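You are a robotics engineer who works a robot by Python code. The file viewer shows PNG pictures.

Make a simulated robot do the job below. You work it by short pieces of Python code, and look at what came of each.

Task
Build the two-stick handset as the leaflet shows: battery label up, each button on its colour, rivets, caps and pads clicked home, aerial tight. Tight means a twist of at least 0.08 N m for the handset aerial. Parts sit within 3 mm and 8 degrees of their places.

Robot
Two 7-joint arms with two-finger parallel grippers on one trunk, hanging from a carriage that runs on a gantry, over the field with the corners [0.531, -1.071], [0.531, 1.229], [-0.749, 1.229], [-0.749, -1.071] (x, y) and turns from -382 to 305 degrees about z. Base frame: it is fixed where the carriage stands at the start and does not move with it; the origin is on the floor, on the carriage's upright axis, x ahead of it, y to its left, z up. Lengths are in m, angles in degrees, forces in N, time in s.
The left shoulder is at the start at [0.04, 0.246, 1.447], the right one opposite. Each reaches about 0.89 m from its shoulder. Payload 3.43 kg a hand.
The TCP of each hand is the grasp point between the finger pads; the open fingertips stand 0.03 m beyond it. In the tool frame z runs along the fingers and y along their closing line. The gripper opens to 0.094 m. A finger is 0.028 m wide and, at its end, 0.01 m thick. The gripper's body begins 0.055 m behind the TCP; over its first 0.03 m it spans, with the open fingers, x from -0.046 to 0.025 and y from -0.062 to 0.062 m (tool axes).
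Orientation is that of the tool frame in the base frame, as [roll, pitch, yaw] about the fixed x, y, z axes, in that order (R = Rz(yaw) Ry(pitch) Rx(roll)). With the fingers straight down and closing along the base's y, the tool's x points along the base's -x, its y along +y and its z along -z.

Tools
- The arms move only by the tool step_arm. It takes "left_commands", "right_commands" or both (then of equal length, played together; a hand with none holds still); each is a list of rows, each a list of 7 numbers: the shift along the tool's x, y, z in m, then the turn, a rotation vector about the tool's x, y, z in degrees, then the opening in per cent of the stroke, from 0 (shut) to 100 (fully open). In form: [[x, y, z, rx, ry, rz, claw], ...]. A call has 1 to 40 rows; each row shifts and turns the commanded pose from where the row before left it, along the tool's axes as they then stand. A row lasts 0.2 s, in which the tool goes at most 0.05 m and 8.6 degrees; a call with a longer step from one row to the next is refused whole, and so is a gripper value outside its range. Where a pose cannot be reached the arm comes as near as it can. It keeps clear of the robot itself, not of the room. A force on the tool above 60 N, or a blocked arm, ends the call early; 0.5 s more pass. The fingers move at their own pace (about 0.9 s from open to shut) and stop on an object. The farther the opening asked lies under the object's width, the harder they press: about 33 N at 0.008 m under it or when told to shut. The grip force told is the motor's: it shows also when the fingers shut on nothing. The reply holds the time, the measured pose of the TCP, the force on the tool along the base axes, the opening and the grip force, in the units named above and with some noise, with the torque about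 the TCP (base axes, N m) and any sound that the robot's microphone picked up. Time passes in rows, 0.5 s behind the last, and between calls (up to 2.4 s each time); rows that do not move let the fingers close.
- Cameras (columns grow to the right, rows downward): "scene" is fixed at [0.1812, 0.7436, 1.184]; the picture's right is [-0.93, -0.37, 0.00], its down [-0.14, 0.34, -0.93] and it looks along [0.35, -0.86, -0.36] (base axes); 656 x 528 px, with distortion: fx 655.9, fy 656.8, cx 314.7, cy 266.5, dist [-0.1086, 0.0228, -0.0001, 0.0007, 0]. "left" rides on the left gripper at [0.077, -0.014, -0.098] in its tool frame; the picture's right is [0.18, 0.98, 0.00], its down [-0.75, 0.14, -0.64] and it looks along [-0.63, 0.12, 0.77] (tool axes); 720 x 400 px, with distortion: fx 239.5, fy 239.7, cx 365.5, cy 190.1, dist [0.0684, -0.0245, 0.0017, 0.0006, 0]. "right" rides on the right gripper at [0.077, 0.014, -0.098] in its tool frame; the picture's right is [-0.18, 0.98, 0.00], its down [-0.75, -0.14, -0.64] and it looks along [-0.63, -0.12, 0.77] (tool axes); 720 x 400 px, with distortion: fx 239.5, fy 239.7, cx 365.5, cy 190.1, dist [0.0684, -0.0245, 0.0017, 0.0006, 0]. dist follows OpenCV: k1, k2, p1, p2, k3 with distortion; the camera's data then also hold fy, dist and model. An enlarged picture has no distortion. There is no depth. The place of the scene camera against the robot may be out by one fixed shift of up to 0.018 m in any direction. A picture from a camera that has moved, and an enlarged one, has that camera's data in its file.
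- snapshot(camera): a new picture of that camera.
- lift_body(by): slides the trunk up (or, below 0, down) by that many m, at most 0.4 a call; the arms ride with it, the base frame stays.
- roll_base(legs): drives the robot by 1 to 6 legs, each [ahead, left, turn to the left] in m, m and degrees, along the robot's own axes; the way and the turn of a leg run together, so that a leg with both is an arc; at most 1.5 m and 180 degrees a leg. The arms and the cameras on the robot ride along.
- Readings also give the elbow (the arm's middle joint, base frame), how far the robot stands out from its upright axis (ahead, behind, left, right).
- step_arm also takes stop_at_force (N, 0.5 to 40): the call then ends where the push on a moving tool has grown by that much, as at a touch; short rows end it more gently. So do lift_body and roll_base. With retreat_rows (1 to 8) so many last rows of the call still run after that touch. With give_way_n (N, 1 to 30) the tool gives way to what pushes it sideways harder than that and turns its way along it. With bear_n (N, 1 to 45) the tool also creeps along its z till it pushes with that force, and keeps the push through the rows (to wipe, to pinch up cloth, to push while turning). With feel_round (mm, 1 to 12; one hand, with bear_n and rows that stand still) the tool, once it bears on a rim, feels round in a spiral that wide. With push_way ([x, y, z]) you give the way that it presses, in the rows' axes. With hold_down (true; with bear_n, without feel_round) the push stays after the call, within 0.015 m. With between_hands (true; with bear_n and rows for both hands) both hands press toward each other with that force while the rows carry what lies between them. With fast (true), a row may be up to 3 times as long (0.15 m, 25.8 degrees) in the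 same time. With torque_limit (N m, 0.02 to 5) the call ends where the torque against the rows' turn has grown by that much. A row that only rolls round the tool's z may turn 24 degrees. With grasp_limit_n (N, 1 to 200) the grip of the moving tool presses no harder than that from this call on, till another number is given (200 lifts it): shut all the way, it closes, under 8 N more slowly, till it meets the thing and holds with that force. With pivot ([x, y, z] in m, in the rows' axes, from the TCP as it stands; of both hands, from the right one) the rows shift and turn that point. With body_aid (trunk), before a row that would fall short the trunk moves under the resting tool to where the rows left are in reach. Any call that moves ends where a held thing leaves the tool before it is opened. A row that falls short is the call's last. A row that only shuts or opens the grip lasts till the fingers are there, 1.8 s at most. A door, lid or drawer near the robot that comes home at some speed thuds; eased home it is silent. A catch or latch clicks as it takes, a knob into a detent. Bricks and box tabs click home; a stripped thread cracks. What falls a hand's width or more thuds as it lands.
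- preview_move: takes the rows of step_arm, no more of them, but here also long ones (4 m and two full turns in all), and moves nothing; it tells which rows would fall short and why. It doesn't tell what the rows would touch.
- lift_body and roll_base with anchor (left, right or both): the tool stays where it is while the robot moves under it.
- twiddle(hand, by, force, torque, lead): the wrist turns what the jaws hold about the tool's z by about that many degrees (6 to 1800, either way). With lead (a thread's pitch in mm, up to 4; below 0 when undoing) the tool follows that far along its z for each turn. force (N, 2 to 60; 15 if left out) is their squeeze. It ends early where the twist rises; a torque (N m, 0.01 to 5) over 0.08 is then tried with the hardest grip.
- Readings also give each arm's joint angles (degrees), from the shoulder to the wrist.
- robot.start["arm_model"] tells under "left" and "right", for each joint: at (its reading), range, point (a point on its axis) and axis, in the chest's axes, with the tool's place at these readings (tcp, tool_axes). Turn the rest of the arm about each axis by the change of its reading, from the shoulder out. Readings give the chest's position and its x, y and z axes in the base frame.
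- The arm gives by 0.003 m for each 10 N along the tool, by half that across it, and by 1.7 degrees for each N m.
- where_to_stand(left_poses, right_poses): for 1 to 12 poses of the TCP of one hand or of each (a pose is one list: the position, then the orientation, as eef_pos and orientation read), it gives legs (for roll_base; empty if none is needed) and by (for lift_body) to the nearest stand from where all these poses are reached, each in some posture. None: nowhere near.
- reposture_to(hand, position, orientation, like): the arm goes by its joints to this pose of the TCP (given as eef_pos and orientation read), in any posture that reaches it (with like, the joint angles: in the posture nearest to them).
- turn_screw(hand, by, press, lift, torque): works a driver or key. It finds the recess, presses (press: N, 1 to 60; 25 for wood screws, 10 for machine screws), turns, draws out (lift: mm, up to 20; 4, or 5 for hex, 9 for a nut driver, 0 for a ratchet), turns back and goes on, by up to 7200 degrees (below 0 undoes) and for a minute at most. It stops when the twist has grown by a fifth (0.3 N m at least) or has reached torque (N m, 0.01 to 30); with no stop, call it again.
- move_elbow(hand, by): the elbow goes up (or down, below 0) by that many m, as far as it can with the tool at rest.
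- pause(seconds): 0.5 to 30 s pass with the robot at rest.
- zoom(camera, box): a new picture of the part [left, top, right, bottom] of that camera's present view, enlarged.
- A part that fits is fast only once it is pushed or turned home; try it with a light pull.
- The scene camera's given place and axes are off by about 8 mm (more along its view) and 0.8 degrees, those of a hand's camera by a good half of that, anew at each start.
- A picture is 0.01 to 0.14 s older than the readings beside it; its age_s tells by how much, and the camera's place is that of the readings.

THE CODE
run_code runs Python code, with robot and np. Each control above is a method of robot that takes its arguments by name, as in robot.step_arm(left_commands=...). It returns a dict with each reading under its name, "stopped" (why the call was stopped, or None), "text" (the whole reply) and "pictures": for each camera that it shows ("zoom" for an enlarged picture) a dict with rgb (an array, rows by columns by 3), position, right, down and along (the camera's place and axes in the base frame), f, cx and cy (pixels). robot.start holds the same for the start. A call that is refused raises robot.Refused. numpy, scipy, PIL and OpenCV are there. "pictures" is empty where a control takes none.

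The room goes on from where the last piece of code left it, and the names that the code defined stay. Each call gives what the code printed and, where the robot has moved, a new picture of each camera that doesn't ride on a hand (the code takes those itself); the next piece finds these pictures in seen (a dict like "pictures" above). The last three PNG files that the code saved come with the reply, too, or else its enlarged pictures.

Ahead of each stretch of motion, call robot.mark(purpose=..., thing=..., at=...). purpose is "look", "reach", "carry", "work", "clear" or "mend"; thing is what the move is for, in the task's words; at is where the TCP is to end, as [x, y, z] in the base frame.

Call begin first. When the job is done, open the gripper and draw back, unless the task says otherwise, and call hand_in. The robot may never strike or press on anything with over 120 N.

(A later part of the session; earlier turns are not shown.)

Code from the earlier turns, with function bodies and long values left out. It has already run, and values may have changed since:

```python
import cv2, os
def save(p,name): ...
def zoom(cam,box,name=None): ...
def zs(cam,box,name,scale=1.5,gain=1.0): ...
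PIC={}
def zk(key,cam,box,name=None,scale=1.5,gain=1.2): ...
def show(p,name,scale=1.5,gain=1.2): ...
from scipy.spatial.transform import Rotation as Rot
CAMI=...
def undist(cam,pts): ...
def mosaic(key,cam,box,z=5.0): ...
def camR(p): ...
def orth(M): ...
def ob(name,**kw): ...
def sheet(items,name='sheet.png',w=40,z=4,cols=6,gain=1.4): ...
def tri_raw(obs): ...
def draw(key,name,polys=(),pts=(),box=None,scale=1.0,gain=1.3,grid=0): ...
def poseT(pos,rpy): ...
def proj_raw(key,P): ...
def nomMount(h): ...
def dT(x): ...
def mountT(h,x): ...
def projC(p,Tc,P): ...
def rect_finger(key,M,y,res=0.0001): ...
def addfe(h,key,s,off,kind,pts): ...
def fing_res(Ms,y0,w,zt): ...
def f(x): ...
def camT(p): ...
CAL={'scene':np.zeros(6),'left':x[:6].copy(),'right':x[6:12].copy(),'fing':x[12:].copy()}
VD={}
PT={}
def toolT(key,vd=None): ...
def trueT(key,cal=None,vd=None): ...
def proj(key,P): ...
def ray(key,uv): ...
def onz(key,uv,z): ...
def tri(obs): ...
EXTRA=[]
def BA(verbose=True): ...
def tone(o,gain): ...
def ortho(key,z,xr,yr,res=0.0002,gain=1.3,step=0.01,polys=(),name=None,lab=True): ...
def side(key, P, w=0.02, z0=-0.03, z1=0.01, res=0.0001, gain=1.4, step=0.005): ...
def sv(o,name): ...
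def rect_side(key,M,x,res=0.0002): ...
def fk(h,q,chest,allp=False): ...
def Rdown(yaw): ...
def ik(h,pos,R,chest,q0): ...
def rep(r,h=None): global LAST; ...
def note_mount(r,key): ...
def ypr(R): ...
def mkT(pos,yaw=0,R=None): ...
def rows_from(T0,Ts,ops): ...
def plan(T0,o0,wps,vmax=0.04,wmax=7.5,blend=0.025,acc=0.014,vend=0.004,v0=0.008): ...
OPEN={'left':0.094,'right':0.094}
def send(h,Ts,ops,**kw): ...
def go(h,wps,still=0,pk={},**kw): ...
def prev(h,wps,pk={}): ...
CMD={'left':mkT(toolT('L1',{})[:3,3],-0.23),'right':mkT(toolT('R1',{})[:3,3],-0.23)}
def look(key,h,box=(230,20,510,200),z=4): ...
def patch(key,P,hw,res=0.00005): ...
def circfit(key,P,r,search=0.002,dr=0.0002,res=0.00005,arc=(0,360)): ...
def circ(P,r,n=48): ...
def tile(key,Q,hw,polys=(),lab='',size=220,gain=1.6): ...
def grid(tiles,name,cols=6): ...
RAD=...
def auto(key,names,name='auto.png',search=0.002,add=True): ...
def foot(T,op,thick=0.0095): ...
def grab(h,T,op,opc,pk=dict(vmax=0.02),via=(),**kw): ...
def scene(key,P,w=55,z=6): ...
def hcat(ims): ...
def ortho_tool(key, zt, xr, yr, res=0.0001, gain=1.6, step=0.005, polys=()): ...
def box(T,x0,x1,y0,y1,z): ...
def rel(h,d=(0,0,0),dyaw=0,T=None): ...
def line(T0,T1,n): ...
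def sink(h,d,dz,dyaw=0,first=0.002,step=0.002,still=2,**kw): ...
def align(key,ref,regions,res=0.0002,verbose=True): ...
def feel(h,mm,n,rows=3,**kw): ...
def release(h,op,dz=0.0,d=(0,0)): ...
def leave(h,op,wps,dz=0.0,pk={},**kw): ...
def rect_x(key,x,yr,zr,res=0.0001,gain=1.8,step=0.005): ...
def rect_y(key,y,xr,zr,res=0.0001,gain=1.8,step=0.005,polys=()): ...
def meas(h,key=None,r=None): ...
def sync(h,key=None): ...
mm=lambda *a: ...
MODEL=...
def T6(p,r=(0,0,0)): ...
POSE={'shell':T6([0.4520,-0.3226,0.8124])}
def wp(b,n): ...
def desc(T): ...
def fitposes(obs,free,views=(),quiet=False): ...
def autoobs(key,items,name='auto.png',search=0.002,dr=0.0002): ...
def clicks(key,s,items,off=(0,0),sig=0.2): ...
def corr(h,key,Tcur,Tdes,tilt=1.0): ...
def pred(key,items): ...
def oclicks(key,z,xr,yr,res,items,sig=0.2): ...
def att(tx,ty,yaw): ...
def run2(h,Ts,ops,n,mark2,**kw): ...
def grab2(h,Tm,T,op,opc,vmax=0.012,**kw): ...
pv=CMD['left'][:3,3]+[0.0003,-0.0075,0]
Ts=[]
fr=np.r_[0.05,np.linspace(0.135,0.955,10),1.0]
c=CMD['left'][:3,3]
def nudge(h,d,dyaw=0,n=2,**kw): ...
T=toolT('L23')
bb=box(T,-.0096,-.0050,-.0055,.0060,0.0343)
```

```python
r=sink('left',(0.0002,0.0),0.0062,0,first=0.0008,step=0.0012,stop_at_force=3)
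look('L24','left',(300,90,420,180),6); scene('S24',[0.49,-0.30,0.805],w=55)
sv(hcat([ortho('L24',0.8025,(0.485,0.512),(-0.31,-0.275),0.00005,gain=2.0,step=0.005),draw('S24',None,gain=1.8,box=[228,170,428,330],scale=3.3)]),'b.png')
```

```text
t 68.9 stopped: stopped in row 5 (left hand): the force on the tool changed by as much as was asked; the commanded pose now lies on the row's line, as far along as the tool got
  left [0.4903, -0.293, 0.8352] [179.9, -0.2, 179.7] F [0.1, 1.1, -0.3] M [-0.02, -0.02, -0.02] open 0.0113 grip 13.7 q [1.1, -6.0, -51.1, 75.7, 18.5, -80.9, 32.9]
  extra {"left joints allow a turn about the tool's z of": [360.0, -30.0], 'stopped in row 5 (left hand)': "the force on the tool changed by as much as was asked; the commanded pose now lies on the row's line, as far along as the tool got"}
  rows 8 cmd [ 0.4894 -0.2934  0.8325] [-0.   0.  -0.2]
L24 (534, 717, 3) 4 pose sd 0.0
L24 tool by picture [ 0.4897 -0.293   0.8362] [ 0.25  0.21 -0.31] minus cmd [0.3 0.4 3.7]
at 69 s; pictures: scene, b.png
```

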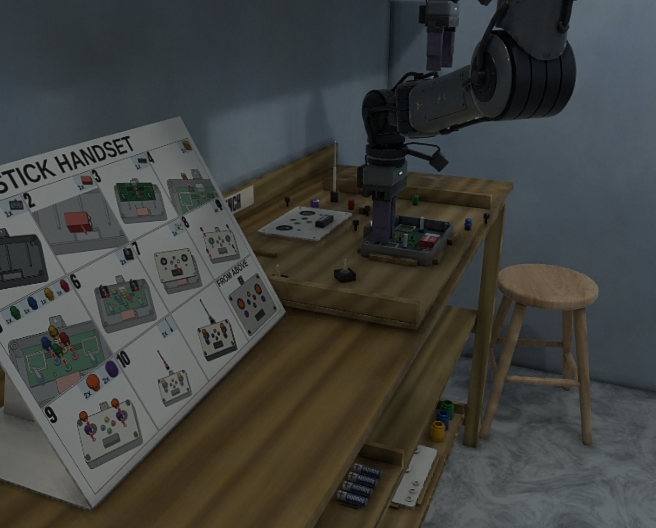

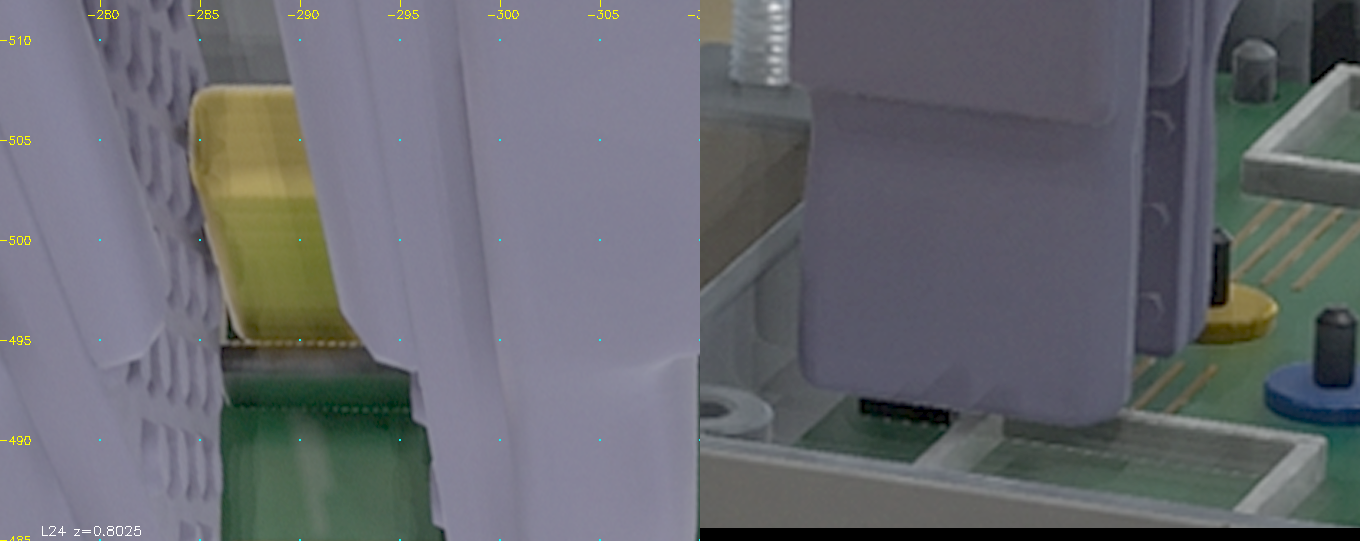

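```python
a=np.hstack([ortho(k,0.8025,(0.686,0.704),(-0.114,-0.090),0.00005,gain=2.4,step=0.002) for k in ['L1','L0','R1']])
b=np.hstack([ortho_tool(k,0.0343,(-0.018,0.0),(-0.012,0.012),0.00005,gain=2.2,step=0.002) for k in ['L22','L23','L24']])
sv(np.vstack([a[:,:1440],b[:,:1440]]),'a.png')
```

```text
at 69 s; pictures: a.png
```

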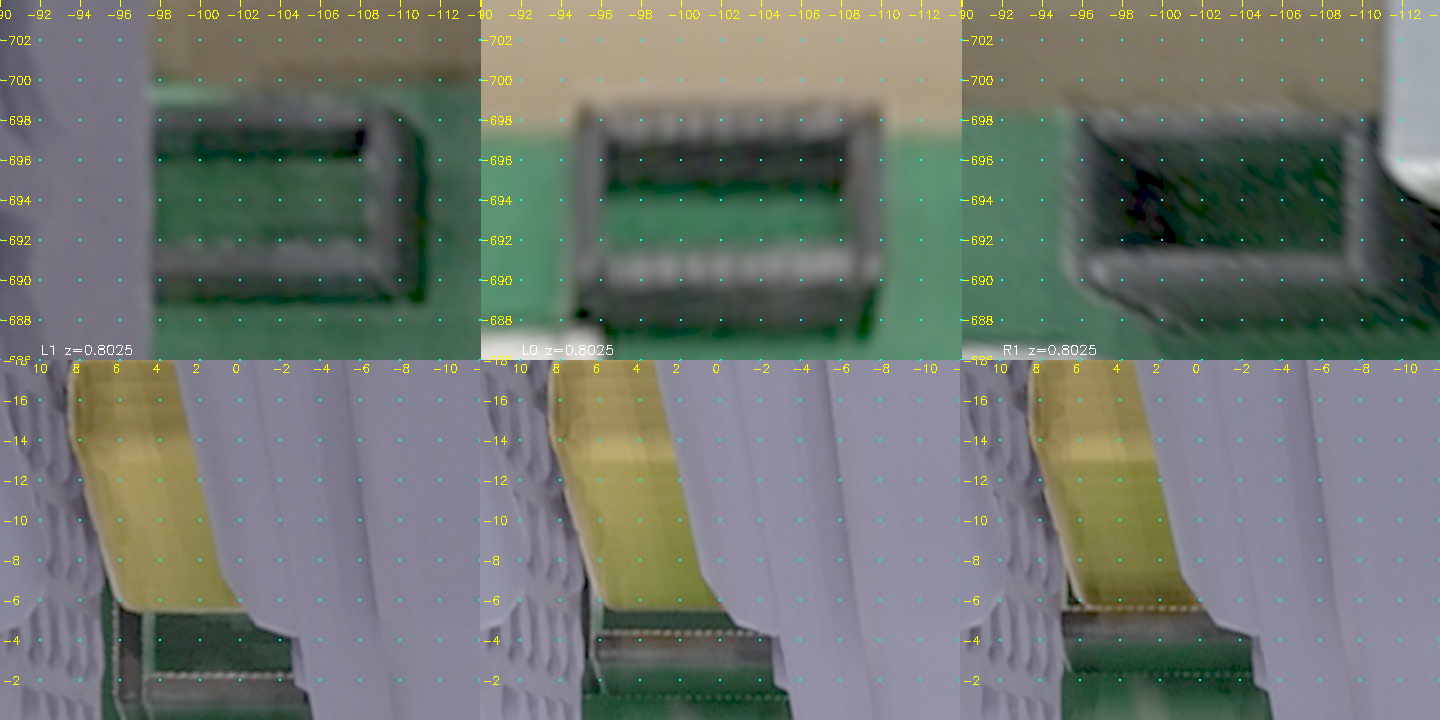

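```python
CMD['left'][2,3]=0.8363
T1=rel('left',[0.0009,0.0,0.0001]); T2=rel('left',[0,0,-0.005],T=T1)
Ts=[T1,T1]+line(T1,T2,4)+[T2,T2]
r=send('left',Ts,[0]*len(Ts),stop_at_force=3)
look('L25','left',(300,90,420,180),6); scene('S25',[0.49,-0.30,0.805],w=55)
sv(hcat([ortho_tool('L25',0.0343,(-0.022,0.005),(-0.012,0.012),0.00005,gain=2.2,step=0.002),draw('S25',None,gain=1.8,box=[228,170,428,330],scale=3.3)]),'b.png')
```

```text
t 70.2 stopped: stopped in row 4 (left hand): the force on the tool changed by as much as was asked; the commanded pose now lies on the row's line, as far along as the tool got
  left [0.4911, -0.291, 0.8359] [179.9, -0.2, 179.7] F [-0.1, 0.0, 0.5] M [-0.02, 0.02, -0.01] open 0.0113 grip 14.4 q [1.1, -6.0, -51.0, 75.6, 18.5, -80.9, 32.8]
  extra {"left joints allow a turn about the tool's z of": [360.0, -20.0], 'stopped in row 4 (left hand)': "the force on the tool changed by as much as was asked; the commanded pose now lies on the row's line, as far along as the tool got"}
  rows 8 cmd [ 0.4903 -0.2934  0.8314] [-0.   0.  -0.2]
L25 (534, 717, 3) 4 pose sd 0.0
L25 tool by picture [ 0.4904 -0.2927  0.8367] [ 0.2   0.14 -0.36] minus cmd [0.1 0.7 5.3]
at 70 s; pictures: scene, b.png
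```

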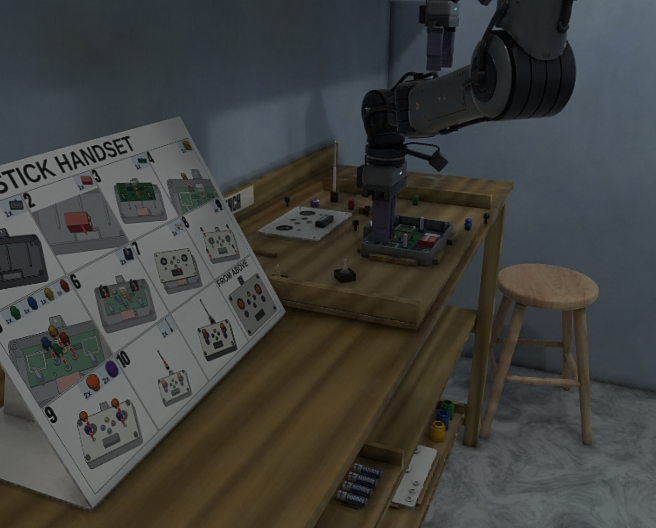

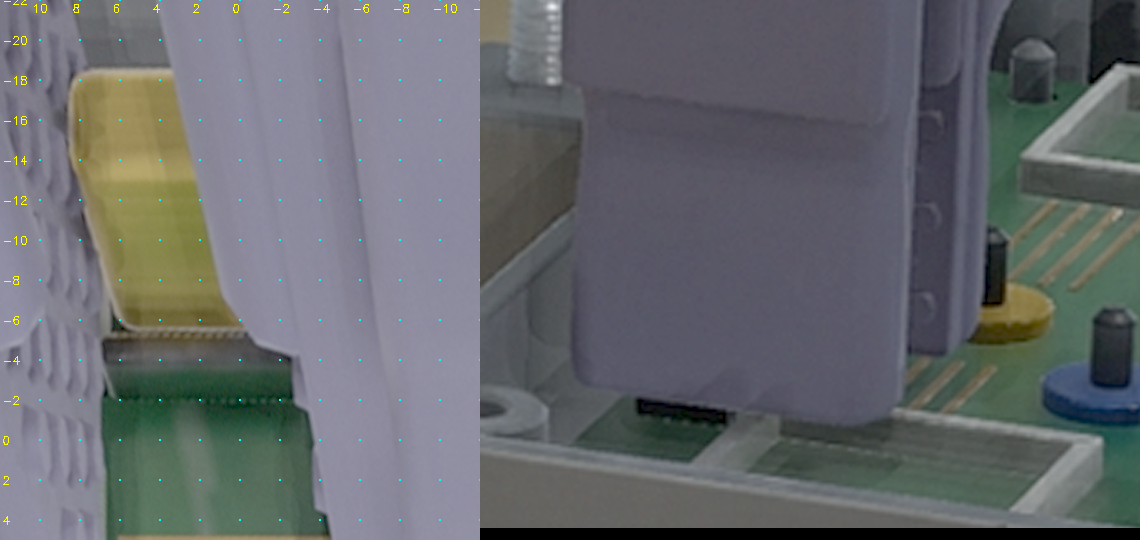

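```python
CMD['left'][2,3]=0.8365
T1=rel('left',[0.0008,0.0001,0.0002]); T2=rel('left',[0,0,-0.0052],T=T1)
Ts=[T1,T1]+line(T1,T2,4)+[T2,T2]
r=send('left',Ts,[0]*len(Ts),stop_at_force=3)
look('L26','left',(300,90,420,180),6); scene('S26',[0.49,-0.30,0.805],w=55)
sv(hcat([ortho_tool('L26',0.0343,(-0.022,0.005),(-0.012,0.012),0.00005,gain=2.2,step=0.002),draw('S26',None,gain=1.8,box=[228,170,428,330],scale=3.3)]),'b.png')
```

```text
t 71.6 stopped: stopped in row 4 (left hand): the force on the tool changed by as much as was asked; the commanded pose now lies on the row's line, as far along as the tool got
  left [0.4913, -0.2909, 0.8359] [179.8, -0.3, 179.6] F [-2.0, -0.3, 0.2] M [0.01, 0.06, 0.02] open 0.0113 grip 13.7 q [1.2, -6.1, -50.8, 75.6, 18.4, -80.9, 32.7]
  extra {"left joints allow a turn about the tool's z of": [360.0, -20.0], 'stopped in row 4 (left hand)': "the force on the tool changed by as much as was asked; the commanded pose now lies on the row's line, as far along as the tool got"}
  rows 8 cmd [ 0.4911 -0.2933  0.8315] [-0.   0.  -0.2]
L26 (534, 717, 3) 4 pose sd 0.0
L26 tool by picture [ 0.4907 -0.2928  0.8367] [ 0.18  0.25 -0.36] minus cmd [-0.4  0.5  5.2]
at 72 s; pictures: scene, b.png
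```

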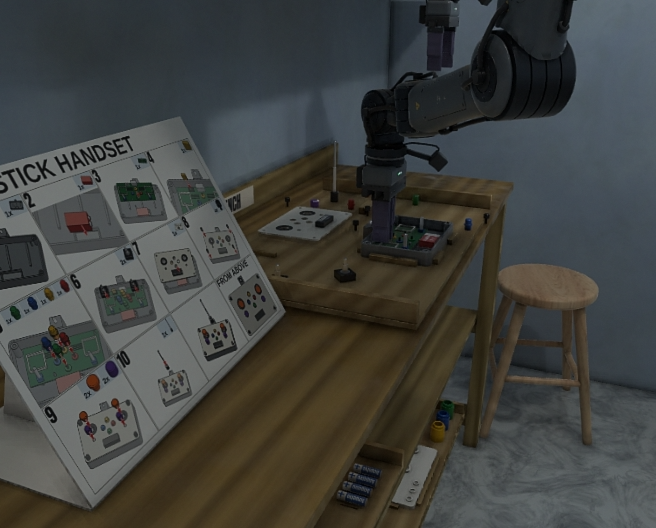

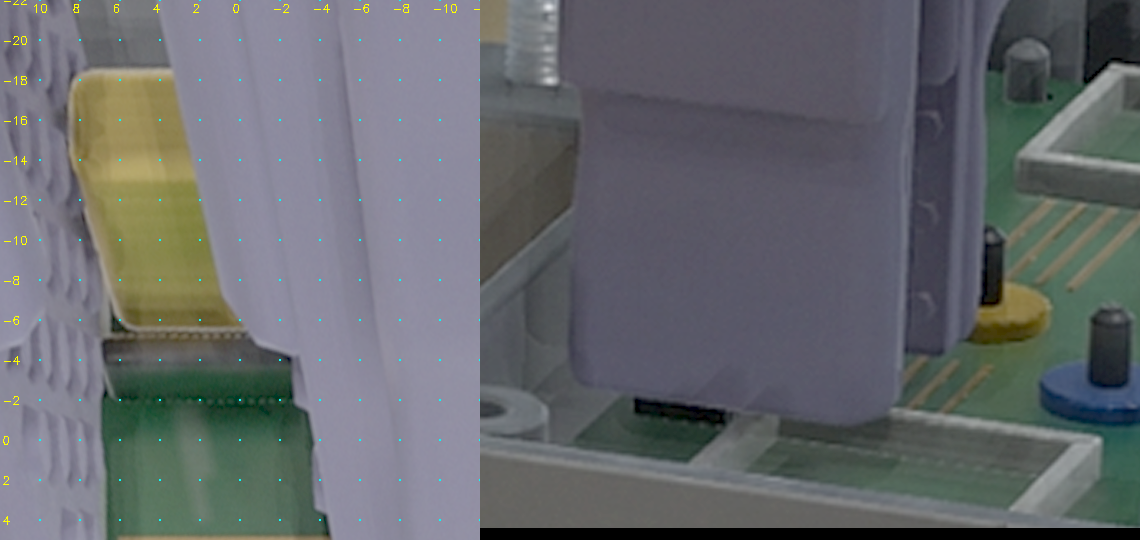

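```python
CMD['left'][2,3]=0.8363
T1=rel('left',[-0.0007,0,0.0])
r=send('left',[T1,T1,T1],[0,0,0.0155])
look('L27','left',(300,90,420,180),6); scene('S27',[0.49,-0.30,0.805],w=55)
sv(hcat([ortho_tool('L27',0.0343,(-0.022,0.005),(-0.012,0.012),0.00005,gain=2.2,step=0.002),draw('S27',None,gain=1.8,box=[228,170,428,330],scale=3.3)]),'b.png')
```

```text
t 72.7 stopped: None
  left [0.4916, -0.2914, 0.836] [179.8, -0.3, 179.7] F [0.4, -0.1, 0.6] M [0.0, -0.01, -0.03] open 0.0153 grip 0.1 q [1.2, -6.1, -50.9, 75.5, 18.5, -80.9, 32.8]
  extra {'left_mean force': [-0.41, 0.54, 0.4], 'right_mean force': [0.42, -0.21, 0.05], "left joints allow a turn about the tool's z of": [360.0, -20.0]}
  rows 3 cmd [ 0.4904 -0.2933  0.8363] [-0.   0.  -0.2]
L27 (534, 717, 3) 4 pose sd 0.0
L27 tool by picture [ 0.4913 -0.2937  0.8377] [ 0.21  0.3  -0.27] minus cmd [ 0.9 -0.4  1.4]
at 73 s; pictures: scene, b.png
```

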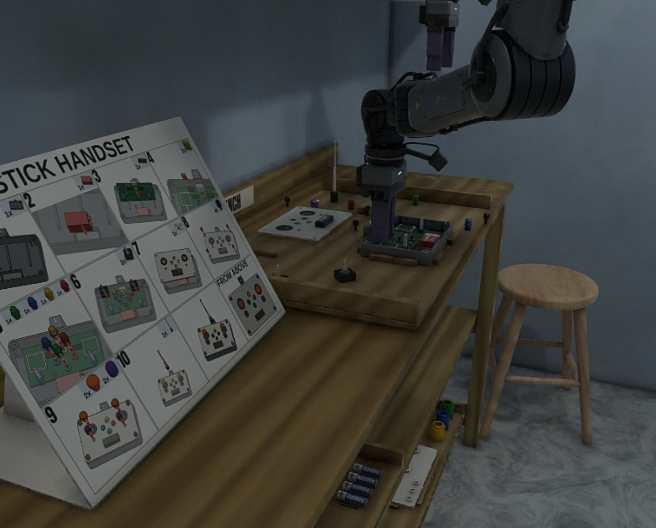

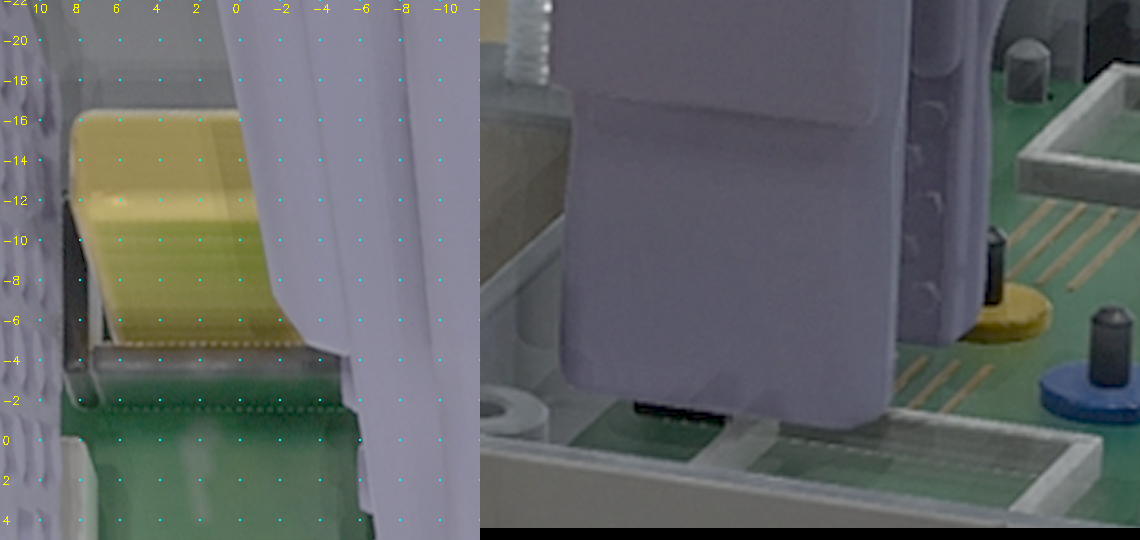

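```python
def side_patch(key,M,x,yc,hw,res=0.00005,zr=(-0.004,0.033)):
    ys=np.arange(yc-hw,yc+hw,res); zs=np.arange(zr[1],zr[0],-res); Y,Z=np.meshgrid(ys,zs)
    uv=projC(PIC[key],M,np.c_[np.full(Y.size,x),Y.ravel(),Z.ravel()]).astype(np.float32).reshape(*Y.shape,2)
    return cv2.remap(PIC[key]['rgb'],uv[...,0],uv[...,1],cv2.INTER_CUBIC)
M=mountT('left',CAL['left']); ims=[]
for k,op in [('Lf',0.094),('L11',0.0608),('L12',0.0325),('L20',0.0203),('L27',0.0153)]:
    for s in (-1,1):
        o=tone(side_patch(k,M,0.0135,s*(op/2+0.004),0.008,res=0.0001,zr=(0.005,0.034)),1.7).copy()
        c=int(round((0.008-s*0.004)/0.0001)); o[::4,c]=(255,255,0); o[40,::4]=(255,255,0)
        ims.append(o[:290,:160])
o=np.hstack(ims); sv(o,'a.png')
```

```text
at 73 s; pictures: a.png
```

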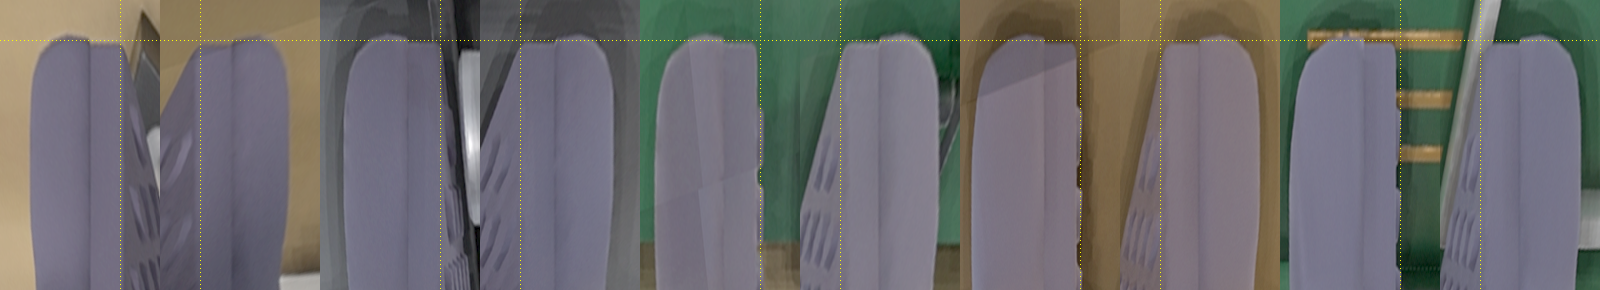

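```python
_fr=fing_res
def fing_res(Ms,y0,w,zt): return _fr(Ms,y0,w,0.0293)
EXTRA.append(lambda p,c,v:[(c['fing'][0]-0.0008)/0.0001])
ob('xtal',L18=proj('L18',[0.3782,-0.0115,0.791])[0])
old=PT['B1'].copy(); oldsh=POSE['shell'].copy()
BA(['B1','B2','xtal','stA','stB','red','green','blue','yellow','rvA','rvB','rvC','rvD','padA','padB','capA','capB','aerT','F1','F2','F3','F4','h1'])
SHIFT=PT['B1']-old; print('world shift',SHIFT)
POSE['shell'][:3,3]+=SHIFT
for k in ['L14','L15']: VD.pop(k,None)
```

```text
cost 107.0 n 459
scene [ -6.3  -2.2 -11.6] [-0.29  0.25  1.46] sd [1.1 1.2 1.1] [0.05 0.05 0.06]
left [-3.9 -3.1 -2.9] [-0.4  -0.37 -0.26] sd [0.2 0.2 0.3] [0.05 0.07 0.06]
right [ 0.6  0.8 -9.1] [-0.37 -0.61  0.55] sd [0.3 0.2 0.3] [0.05 0.08 0.06]
fing [ 0.749  -0.5886]
  big padB R0 [-0.6  3.6]
  big rvB S0 [-0.1  2.1]
  big padA S0 [-0.8  1.9]
  big poG S0 [-0.4  2.1]
L0 [-0.5 -0.2  0.1] [ 0.   -0.01 -0.01]
L1 [-0.5  0.8  0. ] [-0.01 -0.01  0.03]
L12 [ 0.6  0.  -0.2] [ 0.01 -0.01  0.01]
L18 [ 0.5 -0.3  0.2] [-0. -0.  0.]
L2 [-0.7  0.5  0. ] [-0.    0.02  0.  ]
L4 [-0.  -0.3  0.5] [ 0.02  0.   -0.05]
L5 [-0.1  0.5  0.3] [-0.    0.    0.01]
R0 [ 0.4  0.2 -0.2] [ 0.03 -0.01 -0.01]
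R1 [ 0.3 -1.6 -0.7] [-0.02 -0.   -0.01]
B1 [ 0.5007 -0.4026  0.816 ] [0.4 0.3 0.5]
B2 [ 0.4006 -0.4028  0.8161] [0.3 0.4 0.5]
F2 [ 0.6059 -0.4227  0.8034] [0.4 0.4 0.5]
F1 [ 0.7063 -0.423   0.8032] [0.6 0.5 0.5]
h1 [ 0.5858 -0.5757  0.8068] [0.5 0.5 0.6]
stA [ 0.4979 -0.1306  0.8259] [0.3 0.3 0.5]
stB [ 0.58   -0.0655  0.8258] [0.4 0.3 0.5]
rvA [ 0.5637 -0.3599  0.8124] [0.4 0.3 0.5]
rvB [ 0.5748 -0.4588  0.8125] [0.4 0.4 0.5]
rvC [ 0.352  -0.5462  0.8014] [0.5 0.6 0.6]
rvD [ 0.767  -0.4907  0.8014] [0.7 0.6 0.6]
red [ 0.6211 -0.491   0.8134] [0.5 0.5 0.6]
green [ 0.5085 -0.5801  0.8134] [0.5 0.5 0.6]
blue [ 0.3733 -0.4558  0.8134] [0.5 0.5 0.6]
padA [ 0.6257 -0.5971  0.8103] [0.6 0.6 0.7]
capA [ 0.698  -0.4776  0.8068] [0.6 0.6 0.6]
xtal [ 0.3786 -0.0108  0.7937] [0.4 0.4 0.6]
F3 [ 0.6059 -0.2626  0.8031] [0.4 0.3 0.5]
F4 [ 0.7062 -0.2628  0.8033] [0.5 0.4 0.5]
aerT [ 0.676  -0.5334  0.9229] [0.6 0.7 0.6]
yellow [ 0.5635 -0.6662  0.8017] [0.6 0.6 0.6]
capB [ 0.5172 -0.6567  0.7951] [0.6 0.6 0.7]
padB [ 0.6345 -0.6545  0.7985] [0.7 0.6 0.7]
world shift [-0.0015 -0.0003  0.0034]
at 73 s; pictures: none, as the robot has not moved
```

```python
ZT=0.7927; ZB=0.7810; ZP=0.8019
def send2(L,R,**kw):
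    (Tl,ol),(Tr,orr)=L,R; n=max(len(Tl),len(Tr))
    Tl=Tl+[Tl[-1]]*(n-len(Tl)); ol=ol+[ol[-1]]*(n-len(ol)); Tr=Tr+[Tr[-1]]*(n-len(Tr)); orr=orr+[orr[-1]]*(n-len(orr))
    a=dict(left_commands=rows_from(CMD['left'],Tl,ol),right_commands=rows_from(CMD['right'],Tr,orr))
    pv=robot.preview_move(**a)['text']; print(pv)
    if 'every row is in reach' not in pv: return None
    r=robot.step_arm(**a,**kw); CMD['left']=Tl[-1].copy();CMD['right']=Tr[-1].copy();OPEN['left']=ol[-1];OPEN['right']=orr[-1]; rep(r); return r
def fwd(yaw): return np.array([np.cos(np.radians(yaw)),np.sin(np.radians(yaw))])
CMD['left'][2,3]=0.8366
c=CMD['left'][:3,3].copy()
robot.mark(purpose='clear',thing='crystal',at=[c[0],c[1],0.86])
r=go('left',[(mkT([c[0],c[1],0.86]),0.0155)],pk=dict(v0=0.005,vend=0.012))
look('L28','left',(130,0,600,200),4)
print('right now',meas('right')[:3,3],CMD['right'][:3,3])
G=PT['green'][:2]+0.006*fwd(0)
robot.mark(purpose='reach',thing='green button',at=[*G,ZT+0.042])
L=plan(CMD['left'],0.0155,[(mkT([c[0],c[1],0.885]),0.0155),(mkT([*PT['stB'][:2],0.885],-70),0.016),(mkT([*PT['stB'][:2],0.872],-70),0.016)],v0=0.012)
R=plan(CMD['right'],0.094,[(mkT([*G,0.90]),0.020),(mkT([*G,0.856]),0.020)])
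r=send2(L,R)
if r:
    look('R2','right',(250,20,520,200),5)
    sv(hcat([draw('L28',None,gain=1.6,scale=0.45),draw('R2',None,gain=1.6,scale=0.45)]),'a.png')
```

```text
t 73.8 stopped: None
  left [0.4908, -0.2925, 0.8608] [179.9, -0.2, -179.8] F [0.4, 0.1, -1.0] M [-0.01, 0.0, -0.02] open 0.0153 grip 0.1 q [1.5, -4.7, -52.7, 80.6, 19.9, -85.2, 33.4]
  extra {"left joints allow a turn about the tool's z of": [360.0, -50.0]}
  rows 3 cmd [ 0.4904 -0.2933  0.86  ] [-0.  0. -0.]
L28 (778, 1804, 3) 12 pose sd 3.3306690738754696e-16
L28 tool by picture [ 0.4916 -0.2945  0.8606] [0.13 0.1  0.26] minus cmd [ 1.2 -1.2  0.6]
right now [ 0.4911 -0.6475  1.1002] [ 0.491  -0.6464  1.1005]
every row is in reach
t 77.1 stopped: None
  left [0.5806, -0.064, 0.8711] [-180.0, -0.4, 110.2] F [0.0, -0.3, -0.5] M [-0.02, 0.01, -0.03] open 0.0153 grip 0.0 q [-4.0, 2.0, -10.6, 92.0, -24.5, -87.6, -34.6]
  right [0.5154, -0.5816, 0.854] [-179.9, -0.2, 179.7] F [0.2, -0.3, -1.1] M [0.0, 0.01, 0.02] open 0.0206 grip 0.1 q [12.4, 54.9, -47.2, 92.7, -59.6, -35.6, 101.5]
  extra {"left joints allow a turn about the tool's z of": [230.0, -210.0], "right joints allow a turn about the tool's z of": [260.0, -290.0]}
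R2 (879, 1323, 3) 9 pose sd 2.220446049250313e-16
R2 tool by picture [ 0.5142 -0.581   0.8559] [-0.08  0.15 -0.21] minus cmd [-0.3 -0.9 -0.1]
at 77 s; pictures: scene, a.png
```

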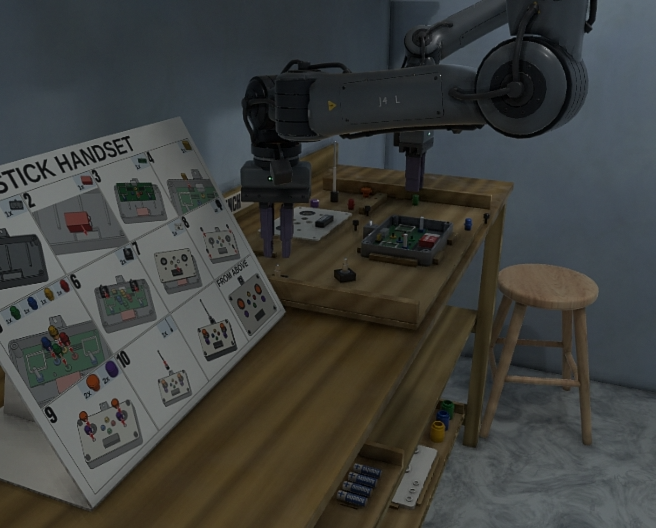

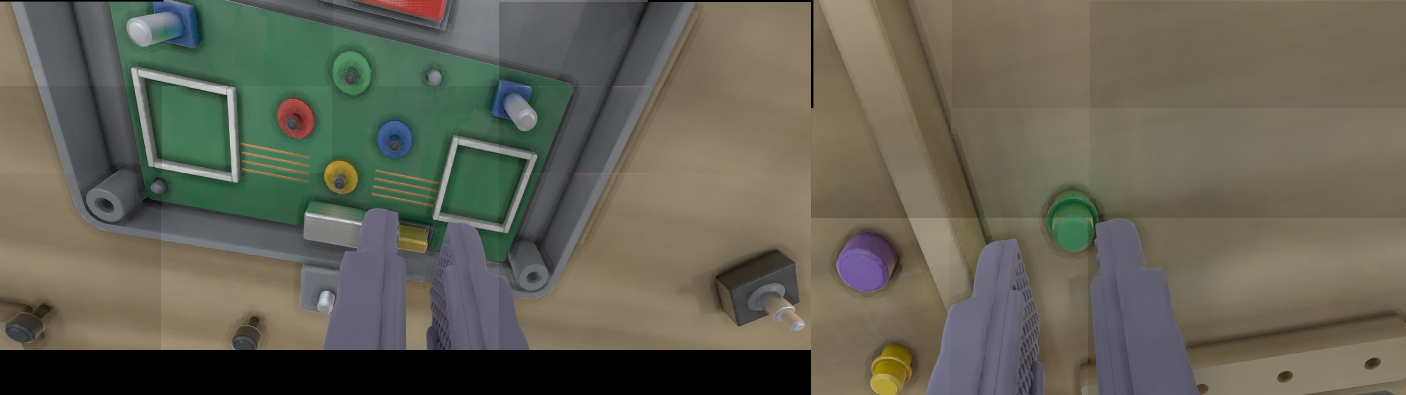

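```python
PROF={'button':[(0.006,0.0),(0.00775,0.0092),(0.00775,0.0106),(0.006,0.0193),(0.0046,0.0207)],
      'rivet':[(0.0023,0.0),(0.0059,0.012),(0.0059,0.0185),(0.0044,0.020)],
      'pad':[(0.007,0.0),(0.0115,0.012),(0.0115,0.0165),(0.0100,0.018)],
      'cap':[(0.0088,0.0),(0.0088,0.0125),(0.0073,0.014)]}
def gradimg(key,box):
    l,t,r,b=box; im=np.sqrt(PIC[key]['rgb'][t:b,l:r].astype(np.float32)+4); g=cv2.GaussianBlur(im,(0,0),1.2)
    gy,gx=np.gradient(g,axis=(0,1)); return gx,gy
def revfit(key,P,prof,search=0.002,use=None,R=np.eye(3),step=0.0001):
    """axis foot P (x,y,z of the underside); slide in x,y for the best edges"""
    P=np.array(P,float); c=proj(key,P+[0,0,prof[-1][1]/2])[0]; H,W=PIC[key]['rgb'].shape[:2]
    bx=[int(max(0,c[0]-220)),int(max(0,c[1]-220)),int(min(W,c[0]+220)),int(min(H,c[1]+220))]; gx,gy=gradimg(key,bx)
    o=trueT(key)[:3,3]; az=np.arctan2(o[1]-P[1],o[0]-P[0]); pts=[];tg=[]
    for i,(r,z) in enumerate(prof):
        if use is not None and i not in use: continue
        span=np.pi if i>=len(prof)-2 else np.pi/2
        th=az+np.linspace(-span,span,48 if span>2 else 24,endpoint=False)
        pts.append(np.c_[r*np.cos(th),r*np.sin(th),np.full(len(th),z)]); tg.append(np.c_[-np.sin(th),np.cos(th),0*th])
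    pts=np.vstack(pts)@R.T; tg=np.vstack(tg)@R.T
    u0=proj(key,P+pts); t_=proj(key,P+pts+tg*1e-4)-u0; t_/=np.linalg.norm(t_,axis=1)[:,None]; n=np.c_[-t_[:,1],t_[:,0]]
    Jx=(proj(key,P+pts+[1e-3,0,0])-u0)/1e-3; Jy=(proj(key,P+pts+[0,1e-3,0])-u0)/1e-3
    s=np.arange(-search,search+1e-9,step); DX,DY=[v.ravel() for v in np.meshgrid(s,s)]
    U=(u0[None]+DX[:,None,None]*Jx[None]+DY[:,None,None]*Jy[None]-bx[:2]).astype(np.float32)
    a=cv2.remap(gx,U[...,0],U[...,1],cv2.INTER_LINEAR); b=cv2.remap(gy,U[...,0],U[...,1],cv2.INTER_LINEAR)
    sc=np.sqrt(np.linalg.norm(a*n[None,:,0,None]+b*n[None,:,1,None],axis=2)).mean(1); i=sc.argmax()
    return P+[DX[i],DY[i],0]
def wire(key,P,prof,ci=0): return [(proj(key,circ([P[0],P[1],P[2]+z],r)),ci) for r,z in prof]
def crop(key,P,half,polys=(),size=420,gain=1.7):
    c=proj(key,P)[0]; T=trueT(key); h=half*PIC[key]['f']/((np.array(P)-T[:3,3])@T[:3,2])
    o=draw(key,None,polys,box=[c[0]-h,c[1]-h,c[0]+h,c[1]+h],scale=size/(2*h),gain=gain)
    return cv2.resize(o,(size,size))
def intool(key,P): T=toolT(key); return T[:3,:3].T@(np.array(P)-T[:3,3])
def locate(key,P,kind,name='a.png',search=0.0025):
    Q=revfit(key,P,PROF[kind],search); print('found',Q,'shift',((Q-P)*1e3).round(1),'in tool',(intool(key,Q)*1e3).round(2))
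    if name: sv(hcat([crop(key,Q+[0,0,0.01],0.018),crop(key,Q+[0,0,0.01],0.018,wire(key,Q,PROF[kind]))]),name)
    return Q
Q=locate('R2',np.r_[PT['green'][:2],ZT],'button')
```

```text
found [ 0.5092 -0.5777  0.7927] shift [0.7 2.4 0. ] in tool [ 4.81  3.4  63.23]
at 77 s; pictures: a.png
```

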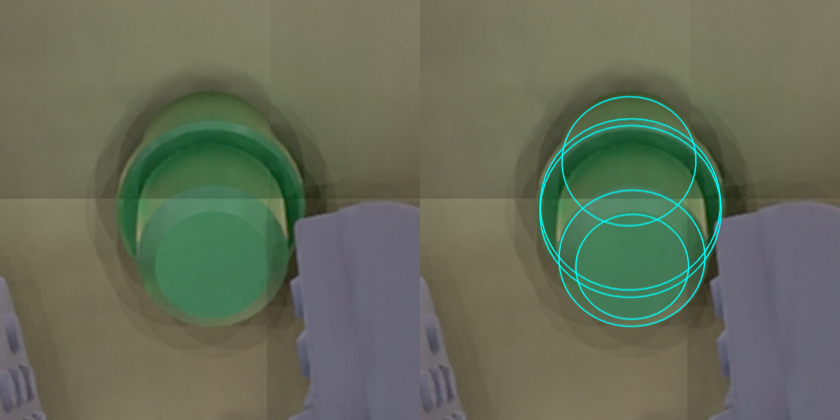

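```python
def mosaic(key,cam,box,z=5.0):
    fx,fy,cx,cy,d,W,H=CAMI[cam]; l,t,r,b=box
    n=undist(cam,[[l,t],[r,t],[l,b],[r,b],[(l+r)/2,t],[(l+r)/2,b],[l,(t+b)/2],[r,(t+b)/2]])
    F=fx*z; x0,y0=n.min(0); x1,y1=n.max(0); Wm,Hm=int((x1-x0)*F),int((y1-y0)*F)
    out=np.zeros((Hm,Wm,3),np.float32); wt=np.zeros((Hm,Wm),np.float32); CX,CY=-x0*F,-y0*F; tw,th=W/z,H/z
    nx=1 if r-l<=tw else int(np.ceil((r-l-tw)/(tw*0.8)))+1; ny=1 if b-t<=th else int(np.ceil((b-t-th)/(th*0.8)))+1
    xs=np.linspace(l,r-tw,nx) if nx>1 else [(l+r-tw)/2]; ys=np.linspace(t,b-th,ny) if ny>1 else [(t+b-th)/2]
    for y in ys:
        for x in xs:
            x=min(max(x,0),W-tw); y=min(max(y,0),H-th); p=zoom(cam,[x,y,x+tw,y+th]); s=F/p['f']
            M=np.array([[s,0,CX-s*p['cx']],[0,s,CY-s*p['cy']]])
            w=cv2.warpAffine(p['rgb'].astype(np.float32),M,(Wm,Hm),flags=cv2.INTER_CUBIC)
            hh,ww=p['rgb'].shape[:2]; a=np.minimum.outer(np.minimum(np.arange(hh),np.arange(hh)[::-1]),np.minimum(np.arange(ww),np.arange(ww)[::-1])).astype(np.float32)
            m=cv2.warpAffine(np.clip(a-2,0,60),M,(Wm,Hm),flags=cv2.INTER_LINEAR)
            out+=w*m[...,None]; wt+=m
    out=np.clip(out/np.maximum(wt,1e-6)[...,None],0,255).astype(np.uint8)
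    PIC[key]={'rgb':out,'position':p['position'],'right':p['right'],'down':p['down'],'along':p['along'],'f':F,'cx':CX,'cy':CY,'cam':cam}
    return PIC[key]
def aim(h,key,P,want,dyaw=0):
    """commanded pose that brings base point P to the tool point want"""
    T=toolT(key); R=Rot.from_euler('z',dyaw,degrees=True).as_matrix()
    d=np.array(P)-R@T[:3,:3]@np.array(want)-T[:3,3]; print('move',(d*1e3).round(2)); return rel(h,d,dyaw)
def pick(h,key,P,want,op,opc,lim,lead=0.004):
    T=aim(h,key,P,want); Tm=T.copy(); Tm[2,3]=CMD[h][2,3]-lead
    return grab2(h,Tm,T,op,opc,grasp_limit_n=lim)
r=pick('right','R2',Q,mm(6,0,42),0.020,0.0,15)
look('R3','right',(300,70,430,190),6)
def held(key,kind,guess,name='a.png',search=0.0025):
    T=toolT(key); P=T[:3,:3]@np.array(guess)+T[:3,3]; Q=locate(key,P,kind,name,search); return intool(key,Q)
IH=held('R3','button',mm(6,0,42))
```

```text
move [  1.15   3.37 -21.24]
t 79.0 stopped: None
  right [0.5155, -0.5766, 0.8317] [-179.9, -0.2, 179.7] F [-0.3, -0.1, 1.1] M [0.02, 0.04, -0.02] open 0.0144 grip 12.4 q [12.4, 52.3, -48.4, 88.5, -56.3, -35.8, 97.9]
  extra {'left_mean force': [0.0, -0.23, -0.2], 'right_mean force': [0.1, -0.14, 0.25], "right joints allow a turn about the tool's z of": [240.0, -290.0]}
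  rows 6 cmd [ 0.5157 -0.5767  0.8348] [-0.  0.  0.]
R3 tool by picture [ 0.5146 -0.5769  0.8323] [-0.02  0.18 -0.23] minus cmd [-1.  -0.2 -2.5]
found [ 0.5097 -0.5774  0.7903] shift [ 1.2 -0.5  0. ] in tool [ 4.8 -0.5 42. ]
at 79 s; pictures: scene, a.png
```

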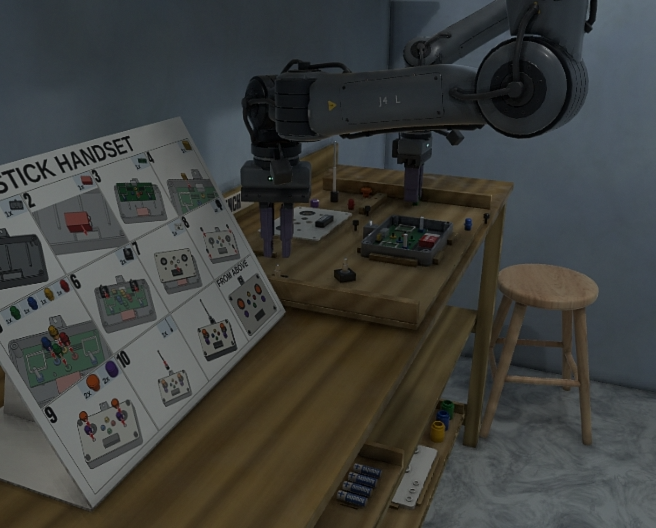

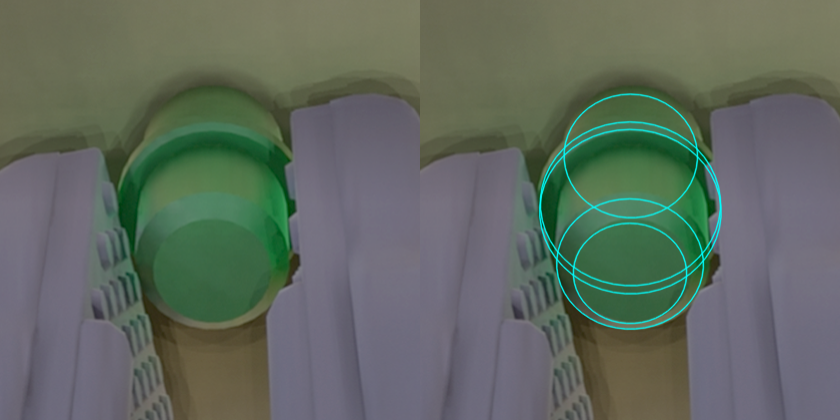

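```python
robot.mark(purpose='mend',thing='green button',at=[0.515,-0.577,0.8355])
T0=CMD['right'].copy(); T1=rel('right',[0.0003,-0.0004,0.003])
r=send('right',[T0,T1,T1,T1],[0.019,0.019,0.019,0.0],grasp_limit_n=15)
look('R3','right',(300,70,430,190),6)
zt=toolT('R3')[2,3]*0.6+0.4*meas('right')[2,3]-ZT; print('bottom in tool',zt)
IH=held('R3','button',[0.006,0,zt])
```

```text
t 81.1 stopped: None
  right [0.5162, -0.5787, 0.8355] [-179.9, -0.2, 179.7] F [-1.0, -0.6, 0.3] M [0.01, 0.0, 0.0] open 0.0113 grip 13.5 q [12.4, 52.6, -48.2, 89.1, -56.9, -35.8, 98.4]
  extra {'left_mean force': [-0.33, 0.19, 0.12], 'right_mean force': [-0.16, 0.07, 0.06], "right joints allow a turn about the tool's z of": [240.0, -290.0]}
  rows 4 cmd [ 0.516  -0.5771  0.8378] [-0.  0.  0.]
R3 tool by picture [ 0.5159 -0.5768  0.8357] [ 0.06  0.15 -0.15] minus cmd [-0.1  0.3 -2.1]
bottom in tool 0.04343246824421454
found [ 0.5091 -0.5768  0.7923] shift [-0.7 -0.1  0. ] in tool [ 6.7  -0.1  43.43]
at 81 s; pictures: scene, a.png
```

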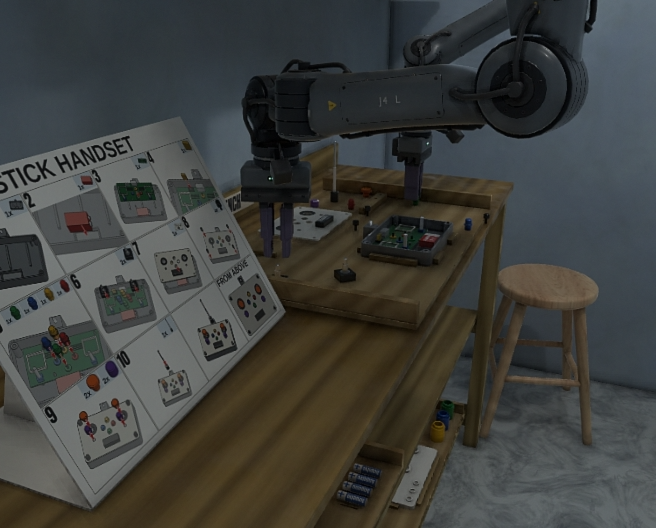

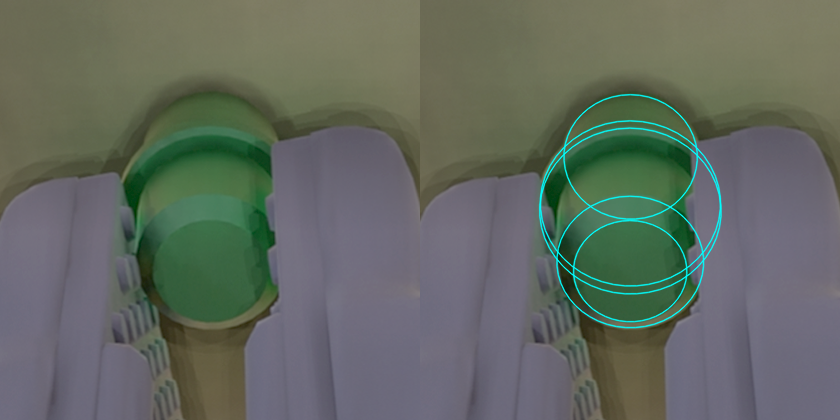

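```python
POSE['pcb']=POSE['shell'].copy(); POSE['pcb'][2,3]=ZP; POSE['pcb'][0,3]+=0.0003
for c_,n in zip('GRBY',['poG','poR','poB','poY']): MODEL['pcb']['pd'+c_]=MODEL['pcb'][n]*[1,1,0]+[0,0,0.0015]; RAD['pd'+c_]=0.0061
OFF={'left':np.array([0.0003,-0.0003,-0.0003]),'right':np.array([0,0,-0.0018])}   # true minus commanded
def over(h,P,ih,yaw=0): return mkT(np.array(P)-Rdown(yaw)@np.array(ih)-OFF[h],yaw)
def carry(h,Tt,zc,via=(),**pk):
    c=CMD[h]; a=c.copy(); a[2,3]=zc; b=Tt.copy(); b[2,3]=zc
    return go(h,[(a,OPEN[h])]+[(v,OPEN[h]) for v in via]+[(b,OPEN[h]),(Tt,OPEN[h])],pk=dict(dict(blend=0.016),**pk))
def at(h,P,ih,yaw=0): return [round(float(v),4) for v in np.array(P)-Rdown(yaw)@np.array(ih)]
robot.mark(purpose='carry',thing='green button',at=at('right',wp('pcb','pdG'),IH))
r=carry('right',over('right',wp('pcb','poG')+[0,0,0.003],IH),0.888)
look('R4','right',(200,0,560,200),4); scene('S4r',[0.46,-0.322,0.81],w=55)
sv(hcat([draw('R4',None,gain=1.6,scale=0.65),draw('S4r',None,gain=1.7)]),'a.png')
```

```text
t 84.1 stopped: None
  right [0.4524, -0.3239, 0.8573] [-179.9, -0.2, 179.7] F [-0.5, -0.5, -0.9] M [0.0, 0.03, 0.0] open 0.0113 grip 13.0 q [29.4, 29.6, -78.5, 97.9, -69.2, -52.6, 142.2]
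  extra {"right joints allow a turn about the tool's z of": [220.0, -350.0]}
  rows 13 cmd [ 0.4524 -0.3229  0.8584] [-0.  0.  0.]
R4 tool by picture [ 0.4528 -0.3223  0.8589] [ 0.01  0.05 -0.17] minus cmd [0.3 0.6 0.5]
at 84 s; pictures: scene, a.png
```

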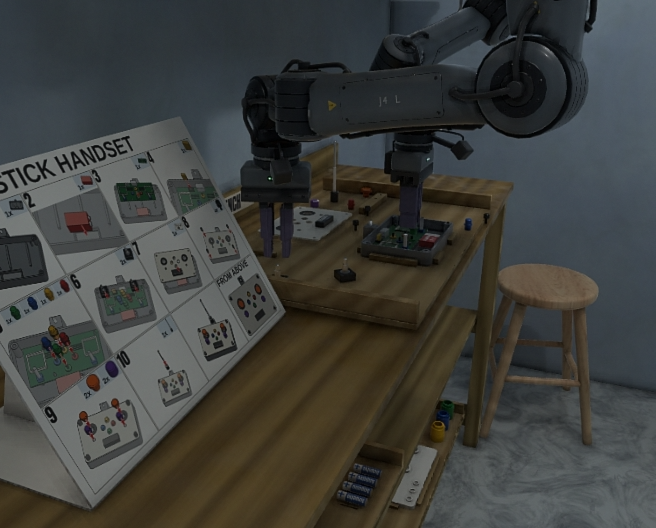

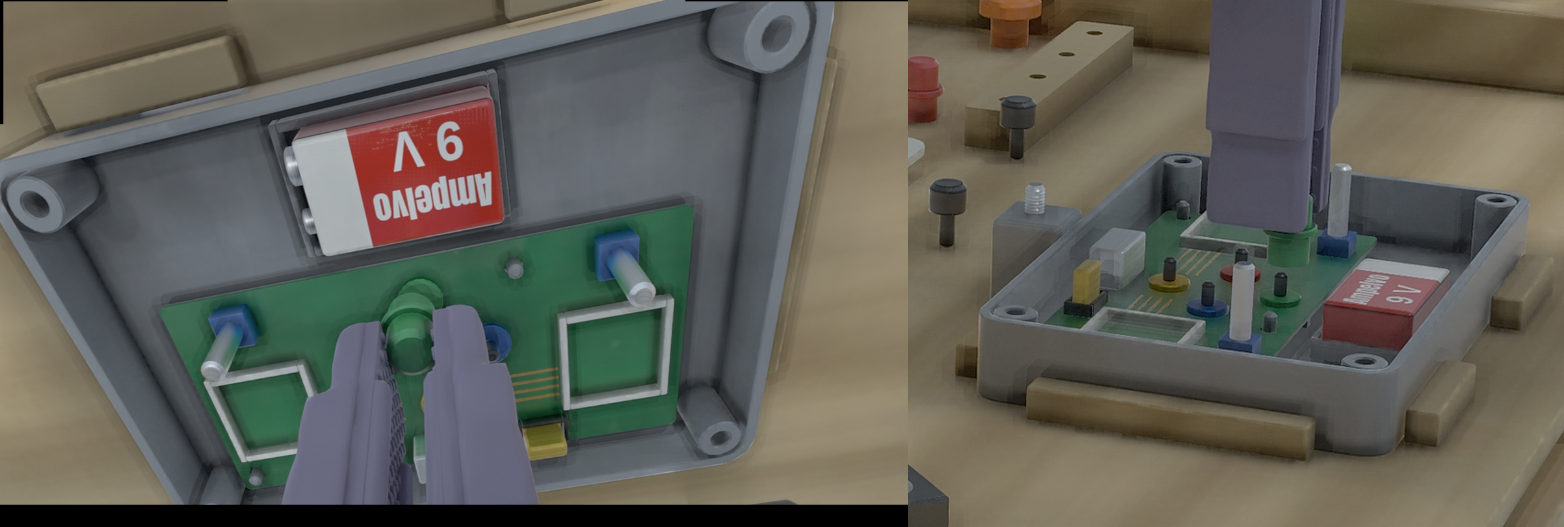

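```python
o=clicks('R4',0.65,[('shell','B2',(33,201)),('shell','B3',(773,35)),('shell','B4',(718,438)),('shell','pegB',(515,270.5)),('pcb','tgL',(644,295)),('pcb','tgR',(212.5,373.5)),('shell','pegA',(255,479))],sig=0.3)
so=clicks('S4r',1,[('shell','B1',(274,161)),('shell','B2',(587,202)),('shell','B3',(455,361)),('shell','B4',(106,313)),('pcb','poG',(373,273)),('pcb','poB',(299.5,283)),('pcb','poY',(261.5,258)),('pcb','tgL',(335.5,264)),('pcb','tgR',(433,165))],sig=0.3)
sheet([(n,k,uv) for b,n,k,uv,_ in o],'sh1.png',w=28,z=3,cols=9); sheet([(n,k,uv) for b,n,k,uv,_ in so],'sh2.png',w=14,z=6,cols=9)
fitposes(o+so,{'pcb':[.5,.5,.2,.05,.05,.3],'shell':[.5,.5,.2,.05,.05,.2]},['R4'])
print('post in tool',intool('R4',wp('pcb','poG'))*1e3, 'held',IH*1e3)
T=toolT('R4'); B=T[:3,:3]@IH+T[:3,3]
sv(hcat([crop('R4',B,0.02,wire('R4',B,PROF['button'])+[(proj('R4',circ(wp('pcb','pdG'),0.0061)),1)]),crop('S4r',B,0.02,wire('S4r',B,PROF['button'])+[(proj('S4r',circ(wp('pcb','pdG'),0.0061)),1)])]),'a.png')
```

```text
res(mm): B2/R4:0.57 B3/R4:0.37 B4/R4:0.28 pegB/R4:0.14 tgL/R4:0.45 tgR/R4:0.35 pegA/R4:0.56 B1/S4r:0.21 B2/S4r:0.34 B3/S4r:0.26 B4/S4r:0.41 poG/S4r:0.39 poB/S4r:0.09 poY/S4r:0.30 tgL/S4r:0.36 tgR/S4r:0.24
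pcb [ 451.33 -322.38  802.14] rpy [-0.04  0.03 -0.3 ] sd [0.16 0.38 0.16] [0.05 0.05 0.17]
shell [ 451.05 -322.5   815.92] rpy [-0.02  0.02 -0.19] sd [0.16 0.36 0.15] [0.05 0.05 0.08]
view R4 [-0.47 -2.16 -1.  ] [-0.01 -0.   -0.  ]
post in tool [ 5.9316  2.0994 47.4839] held [ 6.6997 -0.1019 43.4342]
at 84 s; pictures: sh1.png, sh2.png, a.png
```

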